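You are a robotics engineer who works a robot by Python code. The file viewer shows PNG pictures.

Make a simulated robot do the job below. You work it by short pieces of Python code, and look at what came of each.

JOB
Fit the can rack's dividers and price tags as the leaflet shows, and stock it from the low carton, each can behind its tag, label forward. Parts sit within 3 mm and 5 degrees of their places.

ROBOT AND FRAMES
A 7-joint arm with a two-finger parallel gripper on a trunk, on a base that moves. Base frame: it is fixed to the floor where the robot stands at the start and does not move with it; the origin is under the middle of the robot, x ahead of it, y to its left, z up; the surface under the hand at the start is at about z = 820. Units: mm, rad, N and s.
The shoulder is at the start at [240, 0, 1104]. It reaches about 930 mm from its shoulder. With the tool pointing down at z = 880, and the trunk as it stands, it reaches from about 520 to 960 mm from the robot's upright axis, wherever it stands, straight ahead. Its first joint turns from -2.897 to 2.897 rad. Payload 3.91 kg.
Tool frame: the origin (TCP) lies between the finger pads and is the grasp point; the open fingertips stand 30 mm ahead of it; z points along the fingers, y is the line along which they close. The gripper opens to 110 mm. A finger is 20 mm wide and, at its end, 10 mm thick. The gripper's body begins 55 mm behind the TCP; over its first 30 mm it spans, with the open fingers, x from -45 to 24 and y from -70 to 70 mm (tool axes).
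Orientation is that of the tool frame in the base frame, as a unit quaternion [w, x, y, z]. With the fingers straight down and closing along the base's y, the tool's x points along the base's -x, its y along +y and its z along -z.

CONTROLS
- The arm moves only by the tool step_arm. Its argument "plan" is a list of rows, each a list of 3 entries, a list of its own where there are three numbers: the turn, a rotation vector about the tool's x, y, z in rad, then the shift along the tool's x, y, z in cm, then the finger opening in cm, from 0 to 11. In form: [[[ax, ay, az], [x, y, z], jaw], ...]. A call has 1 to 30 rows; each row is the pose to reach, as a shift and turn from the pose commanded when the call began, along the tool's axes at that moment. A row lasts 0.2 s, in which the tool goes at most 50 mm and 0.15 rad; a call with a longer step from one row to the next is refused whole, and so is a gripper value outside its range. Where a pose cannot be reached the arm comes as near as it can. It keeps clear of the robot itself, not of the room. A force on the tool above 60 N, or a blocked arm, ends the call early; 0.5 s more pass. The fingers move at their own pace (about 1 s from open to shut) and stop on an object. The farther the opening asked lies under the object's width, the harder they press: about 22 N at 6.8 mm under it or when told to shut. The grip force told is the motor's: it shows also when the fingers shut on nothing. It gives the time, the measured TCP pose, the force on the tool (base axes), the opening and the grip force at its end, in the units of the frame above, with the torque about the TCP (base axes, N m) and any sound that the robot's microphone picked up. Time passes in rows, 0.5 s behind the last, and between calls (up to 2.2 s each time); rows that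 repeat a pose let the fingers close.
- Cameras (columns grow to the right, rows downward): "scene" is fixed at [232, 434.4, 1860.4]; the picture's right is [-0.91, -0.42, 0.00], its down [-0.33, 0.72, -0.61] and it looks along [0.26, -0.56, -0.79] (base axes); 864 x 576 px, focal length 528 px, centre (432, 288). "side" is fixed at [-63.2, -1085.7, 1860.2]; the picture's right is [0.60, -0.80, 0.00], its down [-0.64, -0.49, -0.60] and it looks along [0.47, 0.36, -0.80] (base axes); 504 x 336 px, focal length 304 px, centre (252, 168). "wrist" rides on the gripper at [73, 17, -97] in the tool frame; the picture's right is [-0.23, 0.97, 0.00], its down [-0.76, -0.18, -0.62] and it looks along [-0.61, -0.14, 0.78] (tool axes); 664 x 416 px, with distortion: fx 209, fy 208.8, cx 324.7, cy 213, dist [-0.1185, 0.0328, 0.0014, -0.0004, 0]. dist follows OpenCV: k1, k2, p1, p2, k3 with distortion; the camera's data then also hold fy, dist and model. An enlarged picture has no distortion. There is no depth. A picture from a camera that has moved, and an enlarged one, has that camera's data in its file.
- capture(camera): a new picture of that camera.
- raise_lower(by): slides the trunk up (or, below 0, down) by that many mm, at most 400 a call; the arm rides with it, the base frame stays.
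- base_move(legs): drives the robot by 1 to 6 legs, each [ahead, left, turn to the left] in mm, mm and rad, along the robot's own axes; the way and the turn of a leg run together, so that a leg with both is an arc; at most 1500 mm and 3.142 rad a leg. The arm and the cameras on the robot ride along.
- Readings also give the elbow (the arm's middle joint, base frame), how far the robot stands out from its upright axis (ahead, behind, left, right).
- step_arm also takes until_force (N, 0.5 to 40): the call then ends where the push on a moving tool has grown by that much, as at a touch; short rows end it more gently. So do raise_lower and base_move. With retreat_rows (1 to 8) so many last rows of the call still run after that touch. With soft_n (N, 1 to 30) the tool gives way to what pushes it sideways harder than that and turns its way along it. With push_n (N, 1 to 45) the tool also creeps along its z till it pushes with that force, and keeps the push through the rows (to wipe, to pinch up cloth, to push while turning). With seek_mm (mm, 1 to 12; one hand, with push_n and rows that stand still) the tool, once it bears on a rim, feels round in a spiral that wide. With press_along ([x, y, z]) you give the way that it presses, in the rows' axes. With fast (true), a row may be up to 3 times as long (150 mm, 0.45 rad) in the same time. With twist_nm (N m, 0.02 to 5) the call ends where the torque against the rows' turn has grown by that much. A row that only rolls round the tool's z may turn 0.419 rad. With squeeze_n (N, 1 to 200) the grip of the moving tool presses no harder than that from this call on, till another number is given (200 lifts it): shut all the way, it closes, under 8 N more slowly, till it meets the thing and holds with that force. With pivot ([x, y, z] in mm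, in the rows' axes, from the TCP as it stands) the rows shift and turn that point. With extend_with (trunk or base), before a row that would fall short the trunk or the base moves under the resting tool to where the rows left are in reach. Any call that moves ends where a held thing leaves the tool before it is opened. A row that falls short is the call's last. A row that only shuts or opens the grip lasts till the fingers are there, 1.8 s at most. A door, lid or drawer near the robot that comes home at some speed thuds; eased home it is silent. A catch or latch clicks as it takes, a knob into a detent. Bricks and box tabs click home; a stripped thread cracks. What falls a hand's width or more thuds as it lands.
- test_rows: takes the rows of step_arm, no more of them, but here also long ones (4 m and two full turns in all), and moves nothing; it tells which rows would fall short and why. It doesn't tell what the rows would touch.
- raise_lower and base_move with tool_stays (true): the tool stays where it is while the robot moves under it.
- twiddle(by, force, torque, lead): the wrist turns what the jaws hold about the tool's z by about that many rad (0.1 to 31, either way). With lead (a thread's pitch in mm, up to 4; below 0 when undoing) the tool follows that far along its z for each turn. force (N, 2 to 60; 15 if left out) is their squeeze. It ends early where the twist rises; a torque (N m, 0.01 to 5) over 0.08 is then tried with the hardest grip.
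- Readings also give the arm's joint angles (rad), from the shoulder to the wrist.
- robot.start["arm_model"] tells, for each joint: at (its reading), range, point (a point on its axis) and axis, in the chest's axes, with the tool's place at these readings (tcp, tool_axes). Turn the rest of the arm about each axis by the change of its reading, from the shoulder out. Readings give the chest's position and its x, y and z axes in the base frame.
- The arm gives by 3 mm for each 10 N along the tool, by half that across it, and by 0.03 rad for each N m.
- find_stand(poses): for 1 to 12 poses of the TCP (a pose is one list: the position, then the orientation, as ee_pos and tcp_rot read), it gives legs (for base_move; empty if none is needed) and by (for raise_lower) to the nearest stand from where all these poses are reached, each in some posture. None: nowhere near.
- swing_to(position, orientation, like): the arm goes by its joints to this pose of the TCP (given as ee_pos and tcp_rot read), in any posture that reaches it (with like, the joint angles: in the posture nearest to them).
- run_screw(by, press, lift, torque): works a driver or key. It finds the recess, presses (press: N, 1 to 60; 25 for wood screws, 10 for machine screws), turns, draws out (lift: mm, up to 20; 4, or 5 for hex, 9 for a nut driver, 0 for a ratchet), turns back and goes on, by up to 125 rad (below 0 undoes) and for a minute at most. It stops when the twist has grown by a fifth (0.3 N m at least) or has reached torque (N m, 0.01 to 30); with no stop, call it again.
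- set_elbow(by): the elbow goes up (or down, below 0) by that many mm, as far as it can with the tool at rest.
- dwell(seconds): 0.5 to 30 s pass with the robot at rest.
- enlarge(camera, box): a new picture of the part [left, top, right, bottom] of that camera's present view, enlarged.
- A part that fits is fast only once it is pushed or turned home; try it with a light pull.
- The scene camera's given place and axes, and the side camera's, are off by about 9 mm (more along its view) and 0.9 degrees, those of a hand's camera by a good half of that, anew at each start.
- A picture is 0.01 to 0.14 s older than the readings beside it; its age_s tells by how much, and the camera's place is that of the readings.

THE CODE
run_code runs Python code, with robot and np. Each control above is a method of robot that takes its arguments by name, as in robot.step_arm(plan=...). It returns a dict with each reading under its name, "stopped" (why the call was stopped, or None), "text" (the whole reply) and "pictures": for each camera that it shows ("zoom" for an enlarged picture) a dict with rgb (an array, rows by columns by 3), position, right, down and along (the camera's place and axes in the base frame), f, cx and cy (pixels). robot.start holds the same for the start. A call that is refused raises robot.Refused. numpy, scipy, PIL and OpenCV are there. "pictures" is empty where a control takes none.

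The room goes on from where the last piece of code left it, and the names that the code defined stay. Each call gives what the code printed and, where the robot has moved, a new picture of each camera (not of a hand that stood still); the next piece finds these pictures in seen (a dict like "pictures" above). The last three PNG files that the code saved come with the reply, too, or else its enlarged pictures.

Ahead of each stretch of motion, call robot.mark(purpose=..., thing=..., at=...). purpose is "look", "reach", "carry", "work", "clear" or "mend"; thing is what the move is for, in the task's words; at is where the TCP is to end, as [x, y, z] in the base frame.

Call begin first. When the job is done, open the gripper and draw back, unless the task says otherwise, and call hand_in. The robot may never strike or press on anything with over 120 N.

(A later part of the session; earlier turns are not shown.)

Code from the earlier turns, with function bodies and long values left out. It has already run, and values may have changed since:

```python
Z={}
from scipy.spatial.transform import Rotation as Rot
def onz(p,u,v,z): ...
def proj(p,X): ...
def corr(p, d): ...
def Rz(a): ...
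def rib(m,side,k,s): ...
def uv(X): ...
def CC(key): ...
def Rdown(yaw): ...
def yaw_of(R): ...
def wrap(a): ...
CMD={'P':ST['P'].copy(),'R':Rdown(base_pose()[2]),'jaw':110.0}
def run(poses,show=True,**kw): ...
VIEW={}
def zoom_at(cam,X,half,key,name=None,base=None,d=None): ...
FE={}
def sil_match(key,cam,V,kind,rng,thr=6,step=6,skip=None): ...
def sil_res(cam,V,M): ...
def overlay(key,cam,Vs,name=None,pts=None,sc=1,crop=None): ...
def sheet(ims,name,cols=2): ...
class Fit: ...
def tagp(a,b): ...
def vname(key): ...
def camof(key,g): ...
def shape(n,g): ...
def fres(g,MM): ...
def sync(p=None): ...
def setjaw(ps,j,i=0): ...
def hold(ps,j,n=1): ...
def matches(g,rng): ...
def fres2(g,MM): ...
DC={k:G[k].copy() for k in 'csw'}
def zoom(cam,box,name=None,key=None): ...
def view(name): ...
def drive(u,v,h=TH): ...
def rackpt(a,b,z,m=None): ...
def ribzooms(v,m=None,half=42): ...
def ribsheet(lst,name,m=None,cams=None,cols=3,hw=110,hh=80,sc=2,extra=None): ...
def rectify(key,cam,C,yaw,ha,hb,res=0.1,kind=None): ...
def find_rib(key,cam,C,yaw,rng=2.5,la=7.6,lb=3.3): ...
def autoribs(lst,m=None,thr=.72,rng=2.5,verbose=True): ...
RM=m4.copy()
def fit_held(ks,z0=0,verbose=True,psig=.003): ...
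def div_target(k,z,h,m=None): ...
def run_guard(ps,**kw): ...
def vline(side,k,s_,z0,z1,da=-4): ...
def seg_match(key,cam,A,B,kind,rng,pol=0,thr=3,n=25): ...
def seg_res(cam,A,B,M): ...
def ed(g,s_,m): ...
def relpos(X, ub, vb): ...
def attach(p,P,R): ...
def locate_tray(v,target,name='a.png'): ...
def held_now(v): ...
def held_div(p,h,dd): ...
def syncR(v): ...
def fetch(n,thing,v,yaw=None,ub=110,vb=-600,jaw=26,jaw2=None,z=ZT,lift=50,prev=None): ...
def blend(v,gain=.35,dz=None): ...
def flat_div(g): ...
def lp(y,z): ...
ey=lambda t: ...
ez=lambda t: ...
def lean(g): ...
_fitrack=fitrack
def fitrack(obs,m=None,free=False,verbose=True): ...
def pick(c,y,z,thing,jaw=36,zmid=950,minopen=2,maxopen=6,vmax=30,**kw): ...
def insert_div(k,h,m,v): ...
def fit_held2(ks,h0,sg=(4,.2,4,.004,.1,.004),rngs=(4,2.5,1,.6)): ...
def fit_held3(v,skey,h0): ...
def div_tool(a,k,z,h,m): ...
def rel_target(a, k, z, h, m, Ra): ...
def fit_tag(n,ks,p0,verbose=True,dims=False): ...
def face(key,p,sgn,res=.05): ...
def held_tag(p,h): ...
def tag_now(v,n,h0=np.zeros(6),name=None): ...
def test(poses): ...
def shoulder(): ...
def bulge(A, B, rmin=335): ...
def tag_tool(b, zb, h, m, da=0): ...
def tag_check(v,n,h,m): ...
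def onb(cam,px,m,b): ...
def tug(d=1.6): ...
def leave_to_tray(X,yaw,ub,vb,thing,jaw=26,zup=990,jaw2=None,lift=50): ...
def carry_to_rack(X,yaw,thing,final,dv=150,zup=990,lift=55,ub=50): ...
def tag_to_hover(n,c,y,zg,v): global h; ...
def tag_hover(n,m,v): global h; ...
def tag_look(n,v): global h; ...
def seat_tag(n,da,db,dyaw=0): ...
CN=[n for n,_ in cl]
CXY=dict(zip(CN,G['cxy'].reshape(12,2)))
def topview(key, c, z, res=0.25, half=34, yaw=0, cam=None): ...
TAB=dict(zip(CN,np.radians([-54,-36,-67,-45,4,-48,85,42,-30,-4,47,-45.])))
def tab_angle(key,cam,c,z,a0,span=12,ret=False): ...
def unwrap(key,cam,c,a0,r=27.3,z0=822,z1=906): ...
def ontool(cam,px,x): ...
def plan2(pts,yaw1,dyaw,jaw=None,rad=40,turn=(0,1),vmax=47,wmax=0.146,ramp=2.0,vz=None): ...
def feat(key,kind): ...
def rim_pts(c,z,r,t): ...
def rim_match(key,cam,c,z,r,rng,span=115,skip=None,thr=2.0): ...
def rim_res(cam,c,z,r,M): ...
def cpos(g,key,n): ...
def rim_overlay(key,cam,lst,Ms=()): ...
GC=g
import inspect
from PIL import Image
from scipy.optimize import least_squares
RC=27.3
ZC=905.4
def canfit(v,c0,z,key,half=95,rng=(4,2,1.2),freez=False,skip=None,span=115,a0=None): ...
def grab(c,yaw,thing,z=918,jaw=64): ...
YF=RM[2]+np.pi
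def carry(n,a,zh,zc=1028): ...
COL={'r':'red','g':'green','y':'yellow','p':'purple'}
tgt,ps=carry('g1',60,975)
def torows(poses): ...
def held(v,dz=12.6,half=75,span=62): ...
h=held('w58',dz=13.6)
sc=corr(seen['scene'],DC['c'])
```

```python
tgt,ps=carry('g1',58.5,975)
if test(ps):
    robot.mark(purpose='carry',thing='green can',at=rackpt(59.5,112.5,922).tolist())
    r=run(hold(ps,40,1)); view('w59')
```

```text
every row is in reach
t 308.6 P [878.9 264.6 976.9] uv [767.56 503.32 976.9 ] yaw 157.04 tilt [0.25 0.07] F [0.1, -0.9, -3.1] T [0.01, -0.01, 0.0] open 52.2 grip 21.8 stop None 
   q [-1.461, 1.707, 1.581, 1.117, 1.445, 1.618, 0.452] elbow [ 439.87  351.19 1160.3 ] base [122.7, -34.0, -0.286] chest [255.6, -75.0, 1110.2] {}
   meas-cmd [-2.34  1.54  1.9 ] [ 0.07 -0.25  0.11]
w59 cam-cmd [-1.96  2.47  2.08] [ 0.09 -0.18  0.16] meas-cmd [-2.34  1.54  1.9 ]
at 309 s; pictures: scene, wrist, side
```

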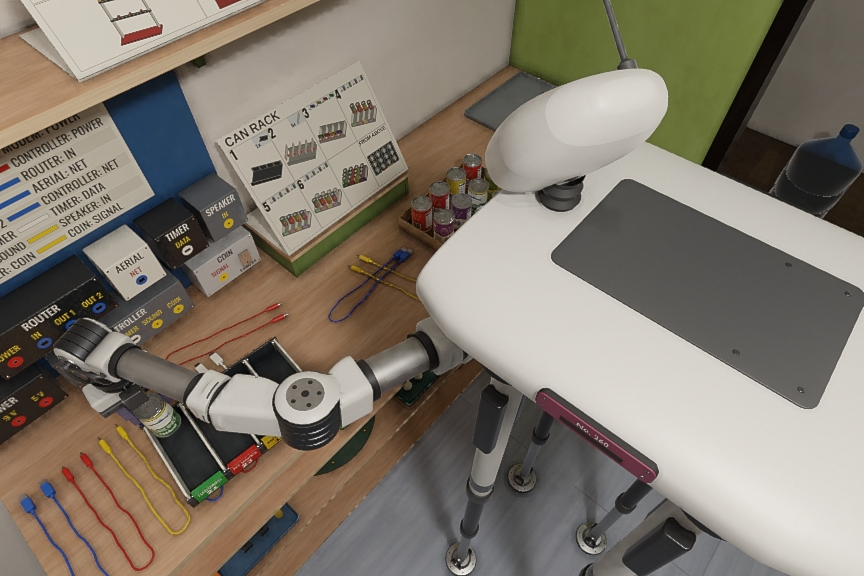

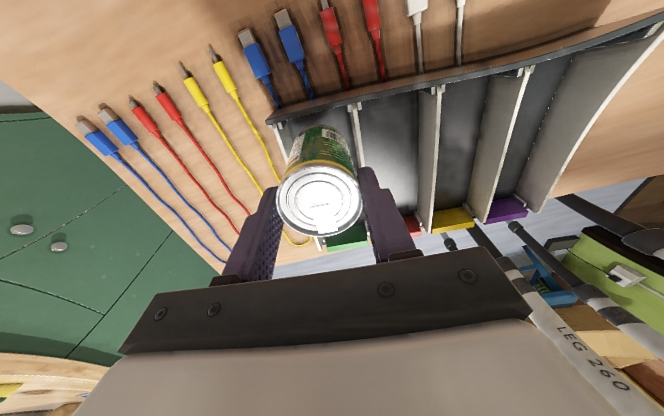

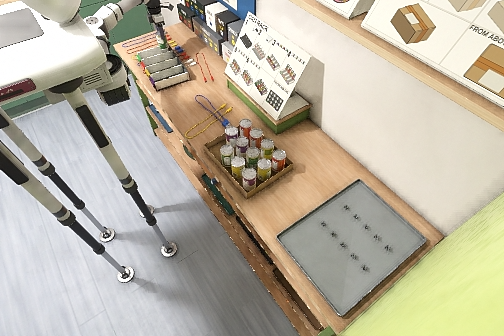

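```python
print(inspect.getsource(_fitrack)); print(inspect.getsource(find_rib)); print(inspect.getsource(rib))
L=ribzooms('w59',half=55); O=autoribs(L,verbose=True,rng=4.5,thr=.65)
ribsheet(L,'a.png',RM,3,.7)
h=held('w59',dz=13.5); Image.fromarray(h['im']).save('b.png')
zoom_at('scene',rackpt(58,112,920),40,'c59','c.png')
```

```text
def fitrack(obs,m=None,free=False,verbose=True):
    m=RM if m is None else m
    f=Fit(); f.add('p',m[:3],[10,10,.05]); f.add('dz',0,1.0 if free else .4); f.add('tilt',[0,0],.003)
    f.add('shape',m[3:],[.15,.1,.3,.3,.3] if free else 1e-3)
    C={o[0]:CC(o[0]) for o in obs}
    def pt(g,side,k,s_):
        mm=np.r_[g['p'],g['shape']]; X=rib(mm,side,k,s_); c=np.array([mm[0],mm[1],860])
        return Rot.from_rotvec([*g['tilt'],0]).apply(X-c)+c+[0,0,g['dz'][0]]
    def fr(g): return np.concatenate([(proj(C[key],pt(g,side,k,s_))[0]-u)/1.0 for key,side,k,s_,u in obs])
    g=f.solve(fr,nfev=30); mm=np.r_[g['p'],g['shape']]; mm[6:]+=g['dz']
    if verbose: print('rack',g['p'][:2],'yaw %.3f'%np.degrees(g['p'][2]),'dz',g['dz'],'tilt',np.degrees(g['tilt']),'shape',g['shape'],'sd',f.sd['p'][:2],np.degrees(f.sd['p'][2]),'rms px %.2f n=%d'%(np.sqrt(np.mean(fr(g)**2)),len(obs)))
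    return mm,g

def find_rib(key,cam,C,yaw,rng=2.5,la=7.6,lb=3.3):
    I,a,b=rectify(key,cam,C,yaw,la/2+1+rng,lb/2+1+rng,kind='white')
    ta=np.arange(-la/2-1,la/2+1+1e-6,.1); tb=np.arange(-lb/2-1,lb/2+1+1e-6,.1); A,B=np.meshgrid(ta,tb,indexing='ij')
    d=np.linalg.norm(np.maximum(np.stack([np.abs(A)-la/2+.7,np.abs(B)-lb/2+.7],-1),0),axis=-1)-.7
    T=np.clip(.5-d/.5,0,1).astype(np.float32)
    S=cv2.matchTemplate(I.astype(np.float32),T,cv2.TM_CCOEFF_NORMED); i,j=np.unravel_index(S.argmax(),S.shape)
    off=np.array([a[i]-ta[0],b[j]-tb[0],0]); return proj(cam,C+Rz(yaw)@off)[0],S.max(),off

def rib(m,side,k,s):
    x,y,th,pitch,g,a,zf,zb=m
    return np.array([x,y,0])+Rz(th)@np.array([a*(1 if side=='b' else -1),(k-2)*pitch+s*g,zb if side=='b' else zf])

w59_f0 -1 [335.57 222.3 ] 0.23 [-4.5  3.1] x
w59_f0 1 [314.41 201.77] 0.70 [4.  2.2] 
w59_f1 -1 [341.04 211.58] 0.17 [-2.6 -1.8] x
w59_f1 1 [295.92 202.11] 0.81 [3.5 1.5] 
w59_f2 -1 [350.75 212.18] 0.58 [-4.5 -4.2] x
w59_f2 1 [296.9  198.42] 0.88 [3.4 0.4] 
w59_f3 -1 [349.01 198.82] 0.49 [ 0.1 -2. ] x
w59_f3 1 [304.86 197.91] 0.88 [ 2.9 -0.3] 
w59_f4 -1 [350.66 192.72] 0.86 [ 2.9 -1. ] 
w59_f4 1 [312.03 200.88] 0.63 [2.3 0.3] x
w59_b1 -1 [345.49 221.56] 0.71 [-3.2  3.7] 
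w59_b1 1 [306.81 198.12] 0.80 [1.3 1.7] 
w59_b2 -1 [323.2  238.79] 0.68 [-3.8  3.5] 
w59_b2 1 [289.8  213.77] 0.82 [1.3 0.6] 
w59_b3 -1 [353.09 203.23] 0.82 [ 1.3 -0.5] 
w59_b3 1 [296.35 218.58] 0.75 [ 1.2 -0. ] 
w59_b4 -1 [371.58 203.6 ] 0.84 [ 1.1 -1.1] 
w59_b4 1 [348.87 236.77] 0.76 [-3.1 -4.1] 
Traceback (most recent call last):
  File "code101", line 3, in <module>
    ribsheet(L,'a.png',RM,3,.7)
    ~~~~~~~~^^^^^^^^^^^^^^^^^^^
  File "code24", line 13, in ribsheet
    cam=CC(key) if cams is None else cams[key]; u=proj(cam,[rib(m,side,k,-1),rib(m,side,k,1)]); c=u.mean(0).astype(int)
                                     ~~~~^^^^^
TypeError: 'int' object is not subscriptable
at 309 s; pictures: 643_zoom.png, 644_zoom.png, 645_zoom.png
```

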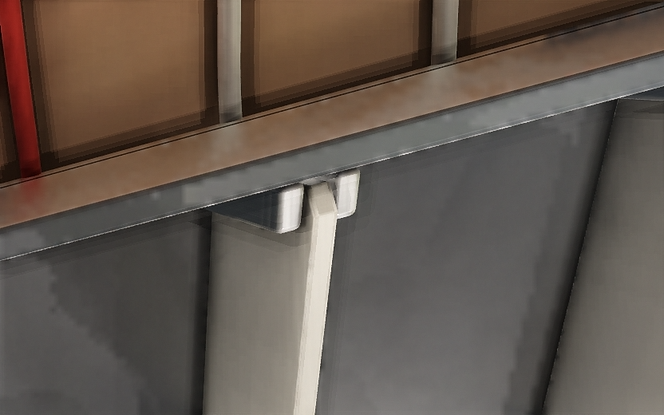

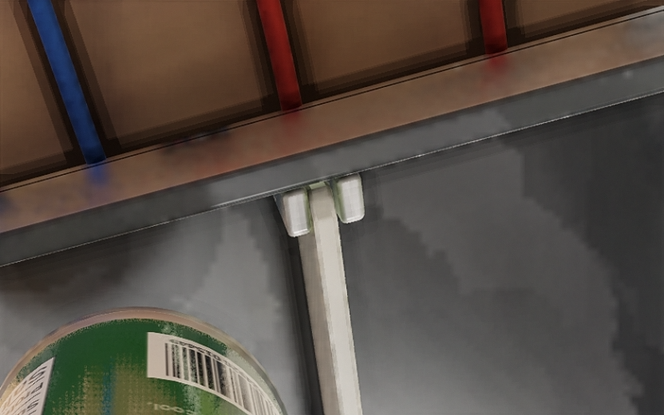

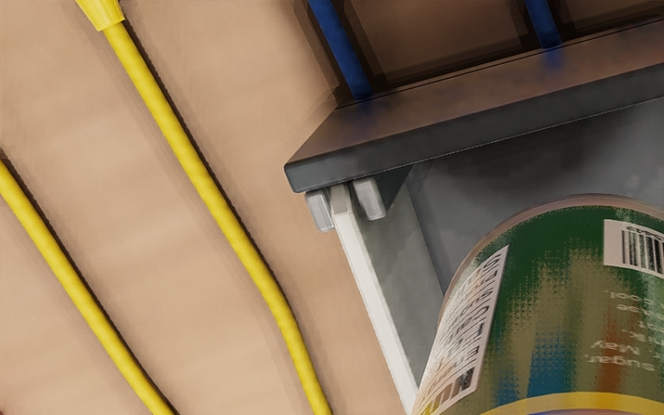

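```python
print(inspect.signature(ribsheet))
def shiftview(v,d):
    for k in Z:
        if k==v or k.startswith(v+'_'): Z[k]['position']=Z[k]['position']+d
    VIEW[v]['cP']=VIEW[v]['cP']+d
def locate(v,L=None,verbose=True,apply=True):
    # rack is the gauge: finds where the hand really is
    if L is None:
        d=(VIEW[v]['Pc']+VIEW[v]['P'])/2-VIEW[v]['cP']; shiftview(v,d); L=ribzooms(v,half=55)
    tot=np.zeros(3); m=RM.copy()
    for rng,thr in((2.0,.7),(1.3,.7),(1.0,.7)):
        O=autoribs(L,m,verbose=False,rng=rng,thr=thr); C={o[0]:CC(o[0]) for o in O}
        def res(p):
            mm=RM.copy(); mm[2]+=p[3]/100; out=[]
            for key,side,k,s_,u in O: out+=list(proj(C[key],rib(mm,side,k,s_)-p[:3])[0]-u)
            return np.r_[out,p[2]/1.0,p[3]/.25]
        s=least_squares(res,np.zeros(4),loss='cauchy',f_scale=1.2); shiftview(v,s.x[:3]); tot+=s.x[:3]; m=RM.copy(); m[2]+=s.x[3]/100
    e=np.linalg.norm(s.fun[:-2].reshape(-1,2),axis=1)
    print(v,'n',len(O),'good',int((e<2).sum()),'med px %.2f'%np.median(e),'rack yaw %.2f'%np.degrees(m[2]),'hand',VIEW[v]['cP'],'-cmd',VIEW[v]['cP']-CMD['P'],'-meas',VIEW[v]['cP']-(VIEW[v]['Pc']+VIEW[v]['P'])/2)
    if verbose: print([(o[1]+str(o[2]),o[3],round(x,1)) for o,x in zip(O,e)])
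    VIEW[v]['m']=m; VIEW[v]['L']=L
    if apply: CMD['P']=VIEW[v]['cP'].copy()
    return m
shiftview('w59',(VIEW['w59']['Pc']+VIEW['w59']['P'])/2-VIEW['w59']['cP'])
m=locate('w59',L,apply=False)
ribsheet(L,'a.png',m=m,cols=5,sc=1)
h=held('w59',dz=13.5); Image.fromarray(h['im']).save('b.png')
zoom_at('scene',rackpt(58,112,920),40,'c59','c.png')
```

```text
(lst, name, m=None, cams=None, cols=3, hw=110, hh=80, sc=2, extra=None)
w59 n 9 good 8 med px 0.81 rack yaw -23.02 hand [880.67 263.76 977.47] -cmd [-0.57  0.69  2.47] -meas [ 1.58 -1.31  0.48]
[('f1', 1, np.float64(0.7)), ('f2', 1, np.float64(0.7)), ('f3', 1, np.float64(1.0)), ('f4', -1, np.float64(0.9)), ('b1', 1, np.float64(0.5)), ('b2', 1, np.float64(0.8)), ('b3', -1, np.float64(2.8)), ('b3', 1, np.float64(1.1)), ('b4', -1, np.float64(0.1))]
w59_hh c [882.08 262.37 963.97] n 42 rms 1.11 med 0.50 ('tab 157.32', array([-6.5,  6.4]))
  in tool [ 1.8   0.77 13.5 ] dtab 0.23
at 309 s; pictures: a.png, b.png, c.png
```

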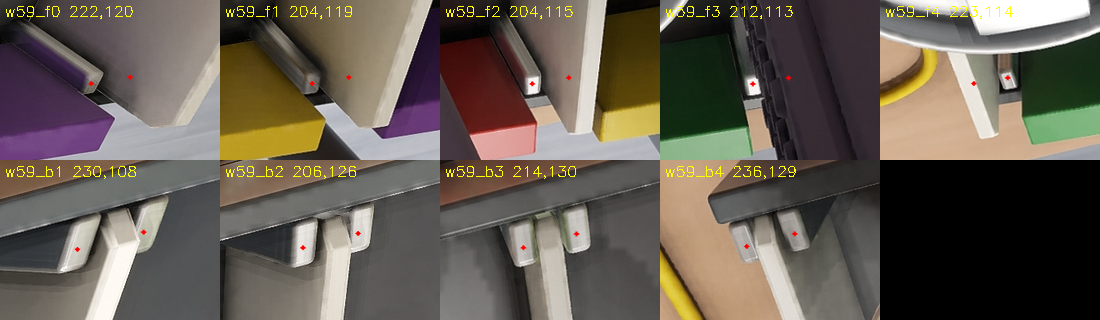

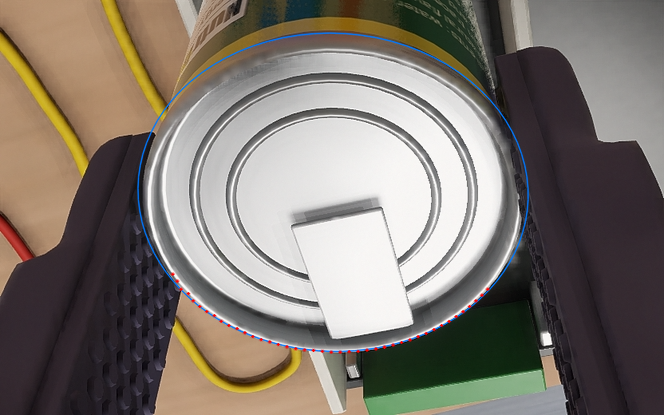

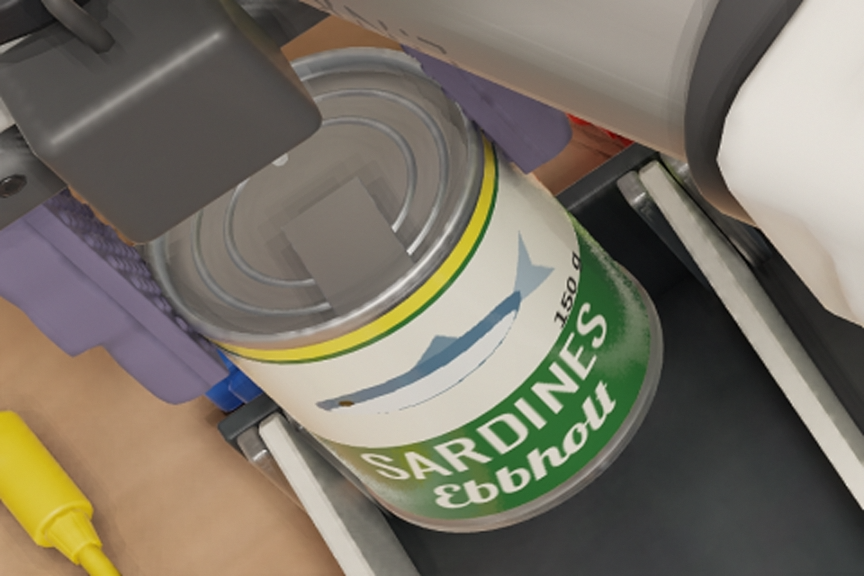

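```python
CMD['P']=VIEW['w59']['cP'].copy(); blend('w59',gain=.8,dz=0)
def held(v,dz=13.5,half=75,span=112,freez=True):
    key=v+'_hh'; Z.pop(key,None); [FE.pop(k) for k in list(FE) if k[0]==key]
    P=VIEW[v]['cP']; R=VIEW[v]['Rc']; c0=P+R@[-.5,0,dz]
    zoom_at('wrist',c0,half,key,base=Z[v]); Z[key]['position']=Z[v]['position'].copy()
    o=canfit(v,c0[:2],c0[2],key,half=half,freez=freez,span=span,a0=yaw_of(R),rng=(2.5,1.2,.6))
    o['tool']=R.T@(o['c']-P); o['dtab']=wrap(o['tab']-yaw_of(R)); print('  in tool',o['tool'],'dtab %.2f'%np.degrees(o['dtab'])); return o
h=held('w59',freez=False,span=62); h=held('w59'); Image.fromarray(h['im']).save('b.png')
def ab(X): return Rz(-RM[2])@(np.array([X[0],X[1],0])-[RM[0],RM[1],0])+[0,0,X[2] if len(X)>2 else 0]
print('can in rack',ab(h['c']),'hand',ab(CMD['P']))
# bottom rim of the held can, seen on the camera's side
zoom_at('wrist',h['c']-[0,0,70],60,'w59_bt',base=Z['w59']); cam=CC('w59_bt')
Image.fromarray(rim_overlay('w59_bt',cam,[(h['c'][:2],h['c'][2]-81,RC)])).save('a.png')
```

```text
w59_hh c [879.45 264.55 963.97] n 42 rms 0.40 med 0.22 ('tab 157.30', array([-6.7,  6.7]))
  in tool [-1.47 -0.22 13.5 ] dtab 0.21
w59_hh c [878.07 265.67 962.31] n 75 rms 0.67 med 0.14 ('tab 157.39', array([-6.6,  7. ]))
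  in tool [-3.18 -0.71 15.15] dtab 0.29
can in rack [ 54.56 113.66 962.31] hand [ 57.7  112.91 977.47]
at 309 s; pictures: b.png, a.png
```

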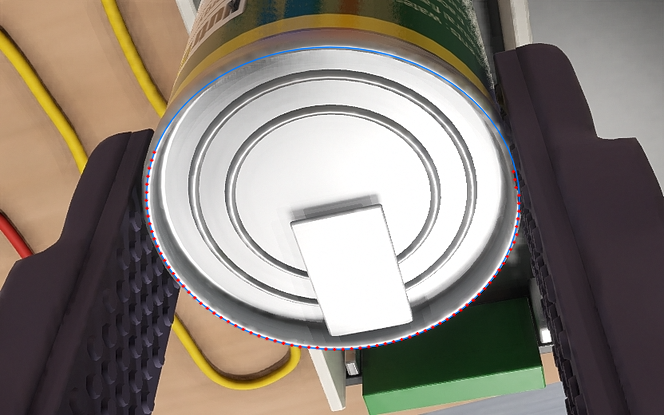

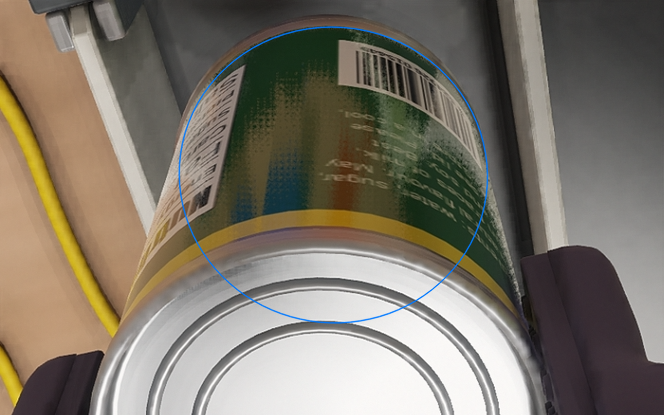

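```python
def held(v,dz=13.2,half=75,span=62,freez=False):
    key=v+'_hh'; Z.pop(key,None); [FE.pop(k) for k in list(FE) if k[0]==key]
    P=VIEW[v]['cP']; R=VIEW[v]['Rc']; c0=P+R@[-.5,0,dz]
    zoom_at('wrist',c0,half,key,base=Z[v]); Z[key]['position']=Z[v]['position'].copy()
    o=canfit(v,c0[:2],c0[2],key,half=half,freez=freez,span=span,a0=yaw_of(R),rng=(2.5,1.2,.6))
    o['tool']=R.T@(o['c']-P); o['dtab']=wrap(o['tab']-yaw_of(R)); print('  in tool',o['tool'],'dtab %.2f'%np.degrees(o['dtab']),'in rack',ab(o['c'])); return o
h=held('w59',dz=13.5)
def lower(a,b,h,ztop=907.8,vmax=16,zvia=None,**kw):
    y=YF-h['dtab']; t=rackpt(a,b,ztop)-Rdown(y)@h['tool']; via=np.array([t[0],t[1],CMD['P'][2]-8 if zvia is None else zvia])
    ps=plan2([via,t],y,wrap(y-yaw_of(CMD['R'])),rad=5,turn=(0,.3),vmax=vmax,ramp=2.5)
    return run(hold(ps,CMD['jaw'],2),**kw)
r=lower(59.5,112.5,h); view('w60')
m=locate('w60',apply=False); h2=held('w60',dz=13.5)
```

```text
w59_hh c [879.46 264.58 963.97] n 42 rms 0.42 med 0.16 ('tab 157.27', array([-6.6,  6.8]))
  in tool [-1.47 -0.25 13.5 ] dtab 0.18 in rack [ 56.26 113.2  963.97]
t 310.4 P [880.9 263.4 921.9] uv [769.81 502.74 921.9 ] yaw 157.04 tilt [0.25 0.07] F [-0.1, 1.6, 1.6] T [-0.05, -0.01, 0.0] open 52.2 grip 21.6 stop None 
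   q [-1.463, 1.637, 1.627, 1.138, 1.487, 1.545, 0.438] elbow [ 438.74  352.53 1133.7 ] base [122.8, -34.0, -0.286] chest [255.3, -75.1, 1110.2] {}
   meas-cmd [-2.51  1.54  0.6 ] [ 0.07 -0.25  0.29]
w60 cam-cmd [-2.14  1.65  2.79] [ 0.18 -0.24  0.21] meas-cmd [-2.51  1.54  0.6 ]
w60 n 6 good 5 med px 1.13 rack yaw -23.12 hand [880.17 262.72 925.4 ] -cmd [-3.24  0.86  4.1 ] -meas [-0.91 -0.74  2.4 ]
[('f1', 1, np.float64(0.5)), ('b1', 1, np.float64(0.8)), ('b2', 1, np.float64(1.6)), ('b3', -1, np.float64(3.6)), ('b3', 1, np.float64(0.2)), ('b4', -1, np.float64(1.5))]
w60_hh c [879.04 263.7  911.89] n 42 rms 0.54 med 0.29 ('tab 157.20', array([-6.5,  6.9]))
  in tool [-1.47 -0.4  13.5 ] dtab 0.23 in rack [ 56.22 112.22 911.89]
at 310 s; pictures: scene, wrist, side, 662_zoom.png, 663_zoom.png, 664_zoom.png
```

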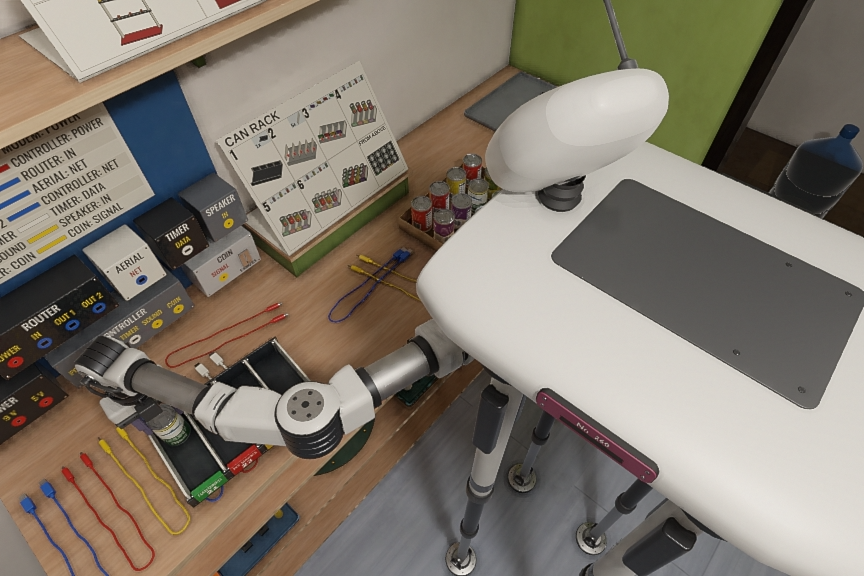

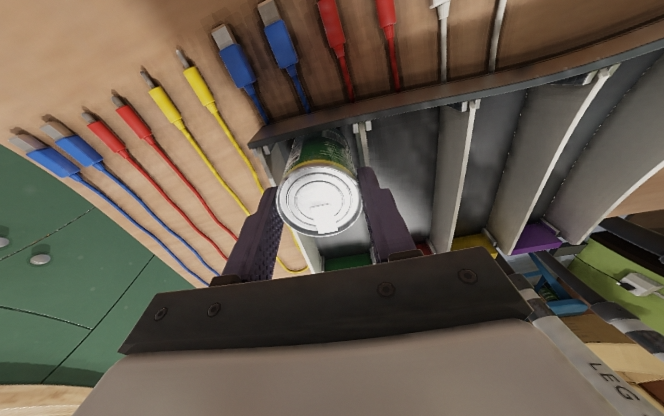

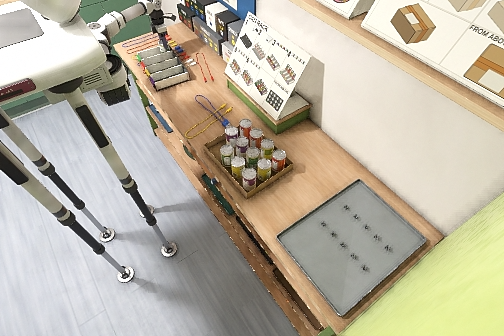

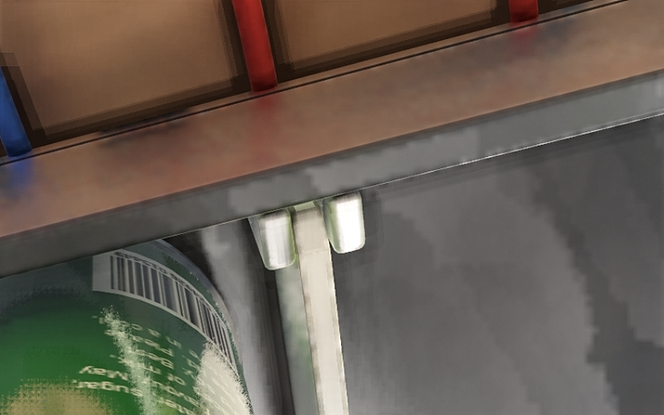

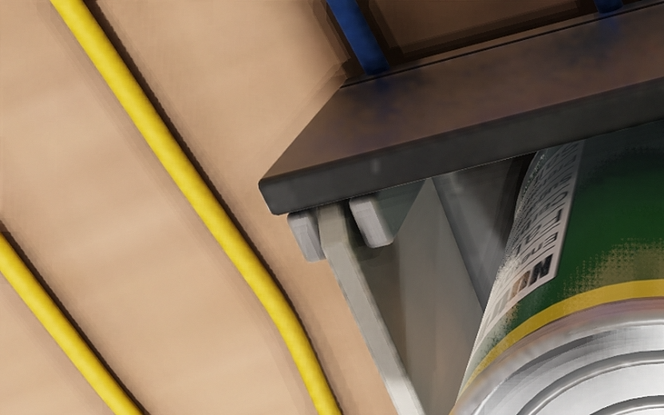

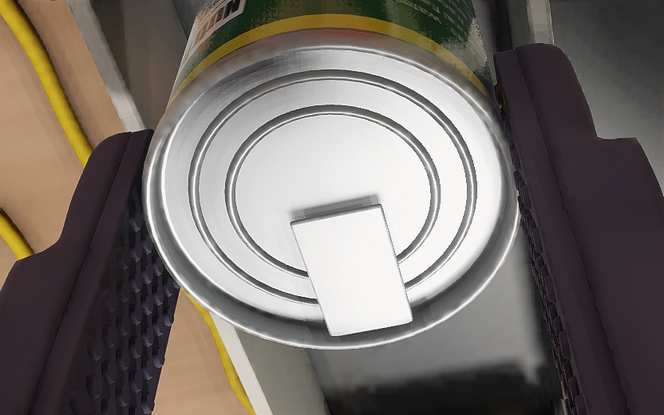

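```python
ribsheet(VIEW['w60']['L'],'a.png',m=m,cols=5,sc=1)
ims=[]
for v in['w59','w60']:
    for k in['b4','b3','b2']:
        key=f'{v}_{k}'; b=(int(k[1])-2)*75
        I=topview(key,rackpt(88,b,0),868,res=.08,half=16,yaw=RM[2]); I=np.clip(I.astype(float)*1.3,0,255).astype(np.uint8)
        for a in(83.4,91.2): y=int(round((88+16-a)/.08)); I[y,::4]=(255,0,0)
        for bb in(-4.38,4.38): I[::4,int(round((16-bb)/.08))]=(0,255,0)
        ims.append(I)
sheet(ims,'b.png',3)
zoom_at('scene',rackpt(40,112,860),60,'c60','c.png')
print(VIEW['w59']['P'],VIEW['w59']['Pc'],VIEW['w59']['cP'],VIEW['w60']['P'],VIEW['w60']['Pc'],VIEW['w60']['cP'],DC)
```

```text
[878.9 264.6 976.9] [879.28 265.53 977.08] [880.67 263.76 977.47] [880.9 263.4 921.9] [881.28 263.51 924.09] [880.17 262.72 925.4 ] {'c': array([ 6.98, -4.19, -5.25, -0.  , -0.  ,  0.01]), 's': array([-2.26, -6.38,  0.24, -0.01, -0.  , -0.01]), 'w': array([ 3.82, -4.88,  4.26,  0.  , -0.01,  0.01])}
at 310 s; pictures: a.png, b.png, c.png
```

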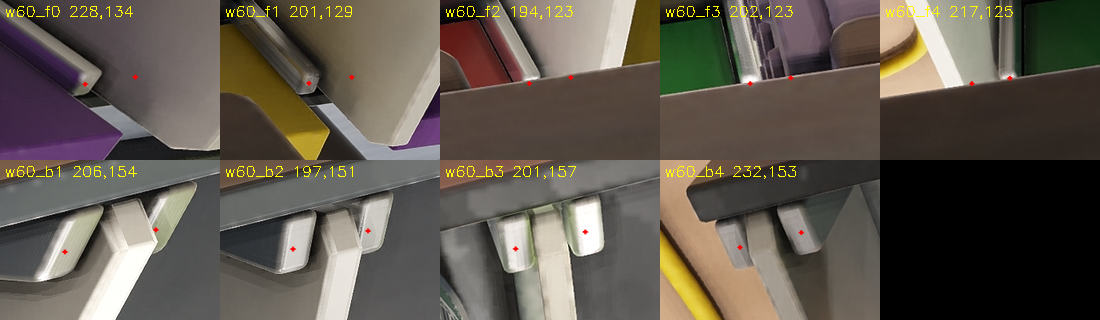

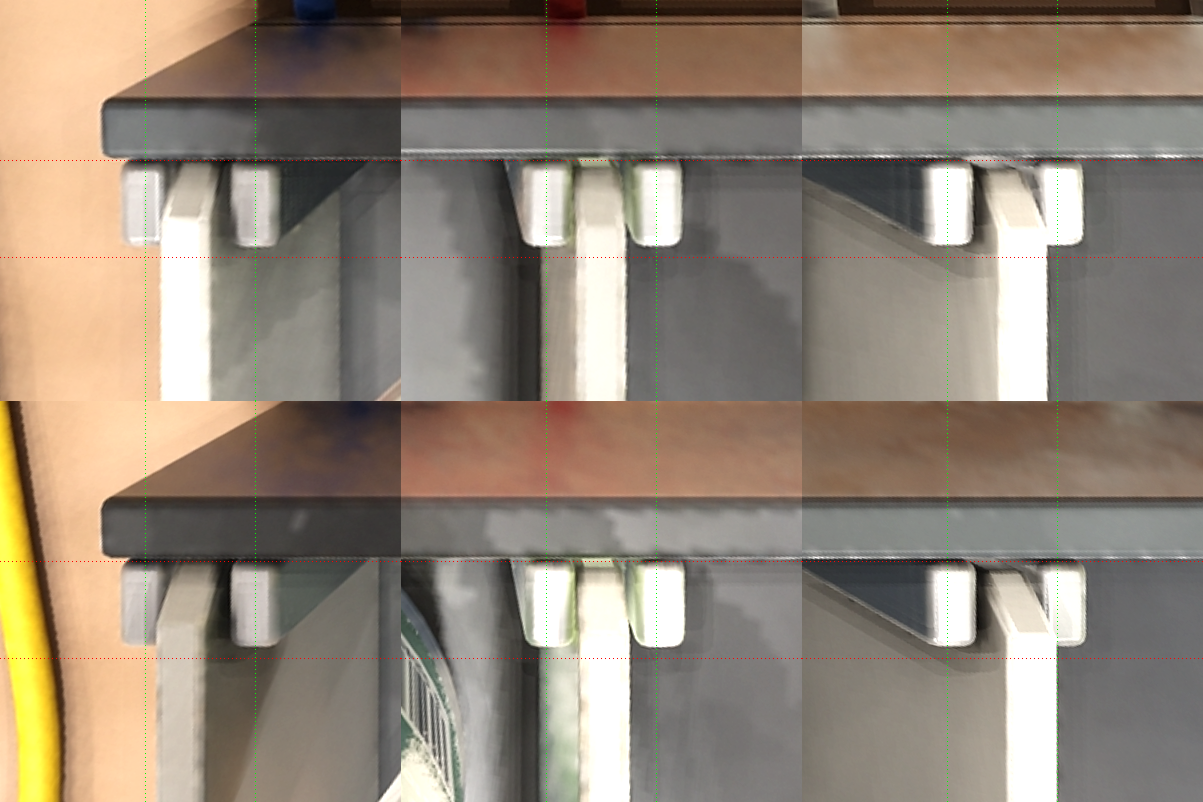

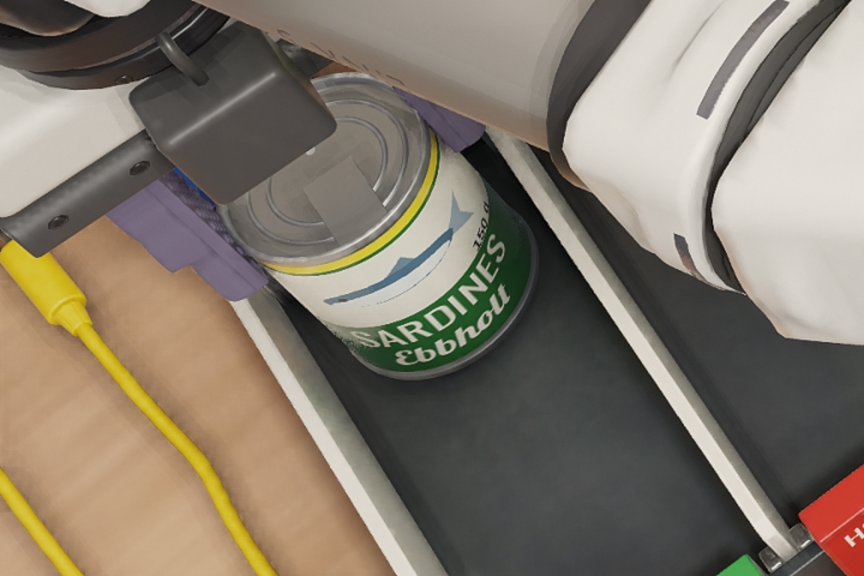

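```python
def locate(v,verbose=False,apply=True,d0=(1.5,-1.7,.5)):
    for k in [k for k in Z if k.startswith(v+'_')]: Z.pop(k)
    for k in [k for k in FE if k[0].startswith(v+'_')]: FE.pop(k)
    shiftview(v,(VIEW[v]['Pc']+VIEW[v]['P'])/2+d0-VIEW[v]['cP']); L=ribzooms(v,half=55)
    for key,_,_ in L: Z[key]['position']=Z[v]['position'].copy()
    m=RM.copy(); z0=VIEW[v]['cP'][2]
    for rng,thr in((2.0,.7),(1.3,.7),(1.0,.7)):
        O=autoribs(L,m,verbose=False,rng=rng,thr=thr); C={o[0]:CC(o[0]) for o in O}; dz=VIEW[v]['cP'][2]-z0
        def res(p):
            mm=RM.copy(); mm[2]+=p[3]/100; out=[]
            for key,side,k,s_,u in O: out+=list(proj(C[key],rib(mm,side,k,s_)-p[:3])[0]-u)
            return np.r_[out,(p[2]+dz)/.8,p[3]/.2]
        s=least_squares(res,np.zeros(4),loss='cauchy',f_scale=1.2); shiftview(v,s.x[:3]); m=RM.copy(); m[2]+=s.x[3]/100
    e=np.linalg.norm(s.fun[:-2].reshape(-1,2),axis=1)
    print(v,'n',len(O),'good',int((e<2).sum()),'med px %.2f'%np.median(e),'rack yaw %.2f'%np.degrees(m[2]),'hand',VIEW[v]['cP'],'-cmd',VIEW[v]['cP']-CMD['P'],'-meas',VIEW[v]['cP']-(VIEW[v]['Pc']+VIEW[v]['P'])/2)
    if verbose: print([(o[1]+str(o[2]),o[3],float(round(x,1))) for o,x in zip(O,e)])
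    VIEW[v]['m']=m; VIEW[v]['L']=L; VIEW[v]['good']=int((e<2).sum())
    if apply: CMD['P']=VIEW[v]['cP'].copy()
    return m
m=locate('w60',apply=False,verbose=True); h2=held('w60',dz=13.5)
PLACED={'g1':ab(h2['c'])}
GXY={n:GC['c'].reshape(-1,2)[i]+[-2,-1.2] for i,n in enumerate(CN)}
def fetch_path(n,zc=990,zh=968,jaw=63):
    tgt=np.array([*GXY[n],zh]); A=np.array([*CMD['P'][:2],zc]); B=np.array([*tgt[:2],zc])
    dy=-((yaw_of(CMD['R'])-TAB[n])%(2*np.pi)); pts=[A]+bulge(A,B)+[B,tgt]
    L=np.sum(np.linalg.norm(np.diff(np.array([CMD['P']]+pts),axis=0),axis=1))
    return tgt,plan2(pts,TAB[n],dy,jaw=jaw,rad=[38]+[120]*(len(pts)-3)+[60],turn=(30/L,1),wmax=.148)
def fetch(n,last,**kw):
    tgt,ps=fetch_path(n,**kw); print('rows',len(ps))
    if len(ps)>30 or not test(ps): return False
    robot.mark(purpose='clear',thing=COL[last[0]]+' can',at=(CMD['P']+[0,0,40]).tolist())
    r=run(hold([],63,1),show=False); print('opened',r['opening'],r['force'])
    if r['stopped'] or r['opening']<60: return False
    robot.mark(purpose='reach',thing=COL[n[0]]+' can',at=[*GXY[n].tolist(),918.])
    r=run(ps); return not r['stopped']
blend('w60',gain=.4,dz=0)
tgt,ps=fetch_path('r1'); print(len(ps))
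for P,R,j in ps[:5]+ps[-4:]: print(P,round(np.degrees(yaw_of(R)),1))
if VIEW['w60']['good']>=4 and np.abs(PLACED['g1'][:2]-[59,112.5]).max()<1.6:
    ok=fetch('r1','g1'); print(ok)
    if ok: view('w61')
```

```text
w60 n 7 good 4 med px 1.55 rack yaw -23.09 hand [882.48 261.13 923.74] -cmd [-0.93 -0.73  2.44] -meas [ 1.4  -2.32  0.75]
[('f0', 1, 2.1), ('f1', 1, 0.4), ('b1', 1, 1.5), ('b2', 1, 2.7), ('b3', -1, 3.9), ('b3', 1, 0.3), ('b4', -1, 1.2)]
w60_hh c [881.34 262.11 910.24] n 42 rms 0.53 med 0.27 ('tab 157.27', array([-6.5,  7. ]))
  in tool [-1.47 -0.39 13.5 ] dtab 0.30 in rack [ 58.96 111.66 910.24]
28
[883.41 261.86 932.81] 156.8
[883.19 261.08 962.2 ] 153.8
[878.32 243.65 986.67] 145.4
[869.83 213.31 990.  ] 137.1
[861.23 182.57 990.  ] 128.8
[ 689.18 -432.26  989.94] -37.2
[ 680.64 -462.79  986.73] -45.5
[ 675.11 -482.54  975.55] -51.8
[ 674.52 -484.67  968.  ] -53.9
rows 28
every row is in reach
opened 63.4 [0.1, -0.5, 0.1]
t 317.5 P [ 672.1 -485.   969.4] uv [ 782.17 -274.14  969.4 ] yaw -53.85 tilt [-0.15  0.21] F [-0.8, 0.1, -0.9] T [0.0, 0.01, 0.01] open 63.4 grip 0.0 stop None 
   q [-0.325, 1.67, 1.494, 1.799, 1.452, 1.625, 2.313] elbow [ 716.81   83.11 1150.8 ] base [122.7, -34.0, -0.286] chest [255.0, -75.9, 1113.1] {}
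   meas-cmd [-2.42 -0.33  1.4 ] [0.21 0.15 0.  ]
True
w61 cam-cmd [-2.51  0.    1.27] [ 0.11  0.19 -0.17] meas-cmd [-2.42 -0.33  1.4 ]
at 317 s; pictures: scene, wrist, side, 675_zoom.png, 676_zoom.png, 677_zoom.png
```

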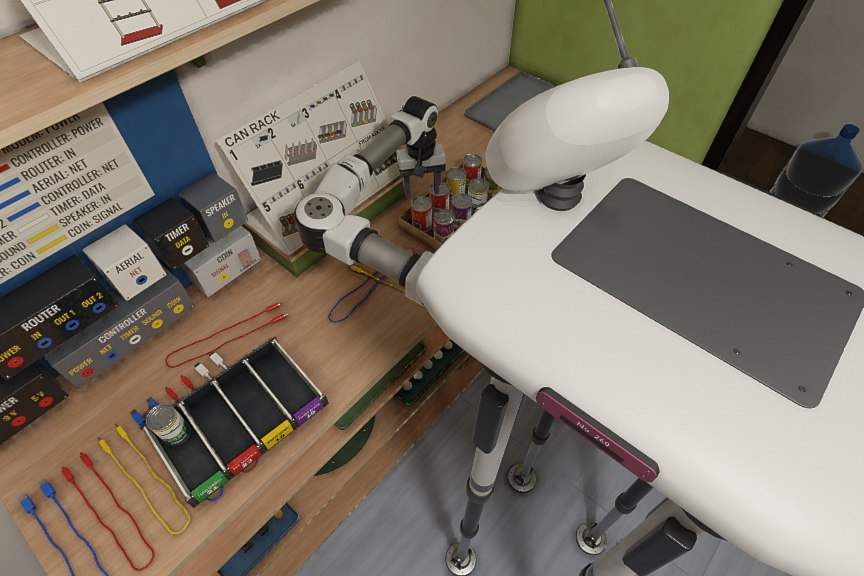

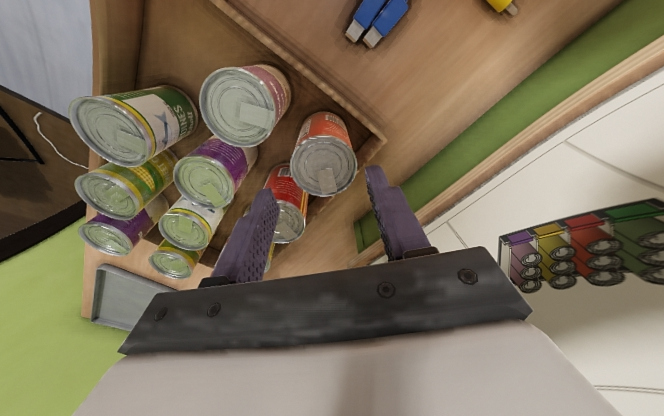

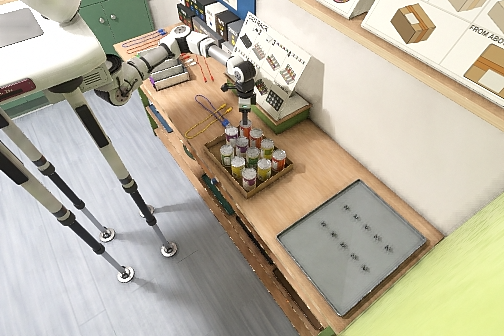

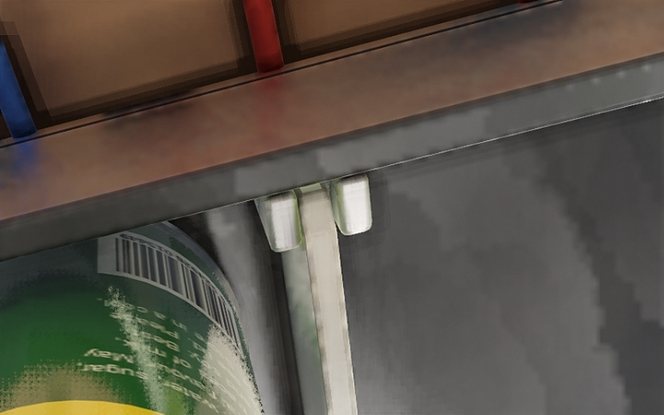

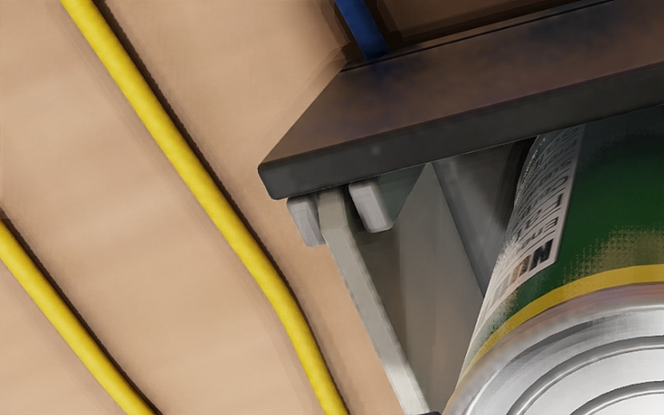

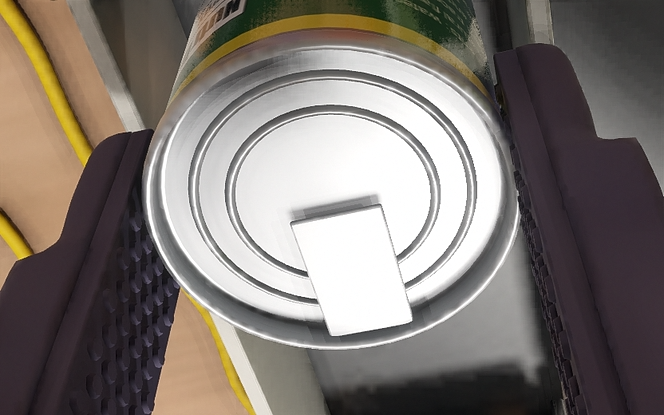

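```python
def scene_check(tag,cans,show='b.png'):
    base=robot.capture(camera='scene')['pictures']['scene']; L=[]
    for side in 'fb':
        for k in range(5):
            key=f'c{tag}_{side}{k}'; zoom_at('scene',(rib(RM,side,k,1)+rib(RM,side,k,-1))/2,60,key,base=base); L.append((key,side,k))
    return L,base
L,base=scene_check('61',[])
O=autoribs(L,verbose=True,rng=4,thr=.6)
ribsheet(L,'a.png',m=RM,cols=5,sc=2,hw=55,hh=45)
zoom_at('scene',rackpt(59,112,900),45,'c61_g1',base=base)
o=canfit('c61',rackpt(59,112,0),909,'c61_g1',span=115,a0=YF); print(ab(o['c']))
o1=canfit('w61',GXY['r1'],ZC,'w61_t',a0=TAB['r1'],freez=True)
sheet([o['im'],o1['im']],'b.png')
```

```text
c61_f0 -1 [425.81 277.5 ] 0.53 [4.  3.8] x
c61_f0 1 [428.74 287.13] 0.53 [ 0.9 -3.8] x
c61_f1 -1 [425.26 277.53] 0.47 [4. 4.] x
c61_f1 1 [423.99 280.46] 0.60 [ 3.5 -4. ] x
c61_f2 -1 [459.76 273.1 ] 0.56 [-1.5 -3.5] x
c61_f2 1 [412.51 301.65] 0.73 [0.3 1.6] 
c61_f3 -1 [444.46 277.91] 0.39 [0.2 0.5] x
c61_f3 1 [416.71 283.09] 0.58 [ 4.  -2.1] x
c61_f4 -1 [451.07 262.05] 0.45 [ 2.7 -2.3] x
c61_f4 1 [415.41 283.46] 0.52 [ 4.  -1.7] x
c61_b0 -1 [450.05 270.7 ] 0.31 [ 1.7 -3.2] x
c61_b0 1 [432.05 292.82] 0.78 [-1.4 -3.5] 
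c61_b1 -1 [441.05 281.39] 0.76 [0.2 1.1] 
c61_b1 1 [429.01 293.17] 0.79 [-0.9 -2.9] 
c61_b2 -1 [441.98 280.64] 0.71 [0.3 1. ] 
c61_b2 1 [430.6  294.45] 0.80 [-1.5 -3.1] 
c61_b3 -1 [442.86 281.18] 0.78 [-0.1  1. ] 
c61_b3 1 [427.78 295.92] 0.78 [-1.4 -2.5] 
c61_b4 -1 [445.91 276.75] 0.45 [0.4 0.1] x
c61_b4 1 [426.8  293.98] 0.80 [-0.8 -2.6] 
c61_g1 c [883.23 263.19 909.  ] n 76 rms 1.05 med 0.28 ('tab 156.78', array([-6.9,  6.8]))
[ 60.28 113.4  909.  ]
w61_t c [ 676.82 -484.2   905.12] n 77 rms 0.42 med 0.09 ('tab -54.71', array([-6.8,  7. ]))
at 317 s; pictures: a.png, b.png
```

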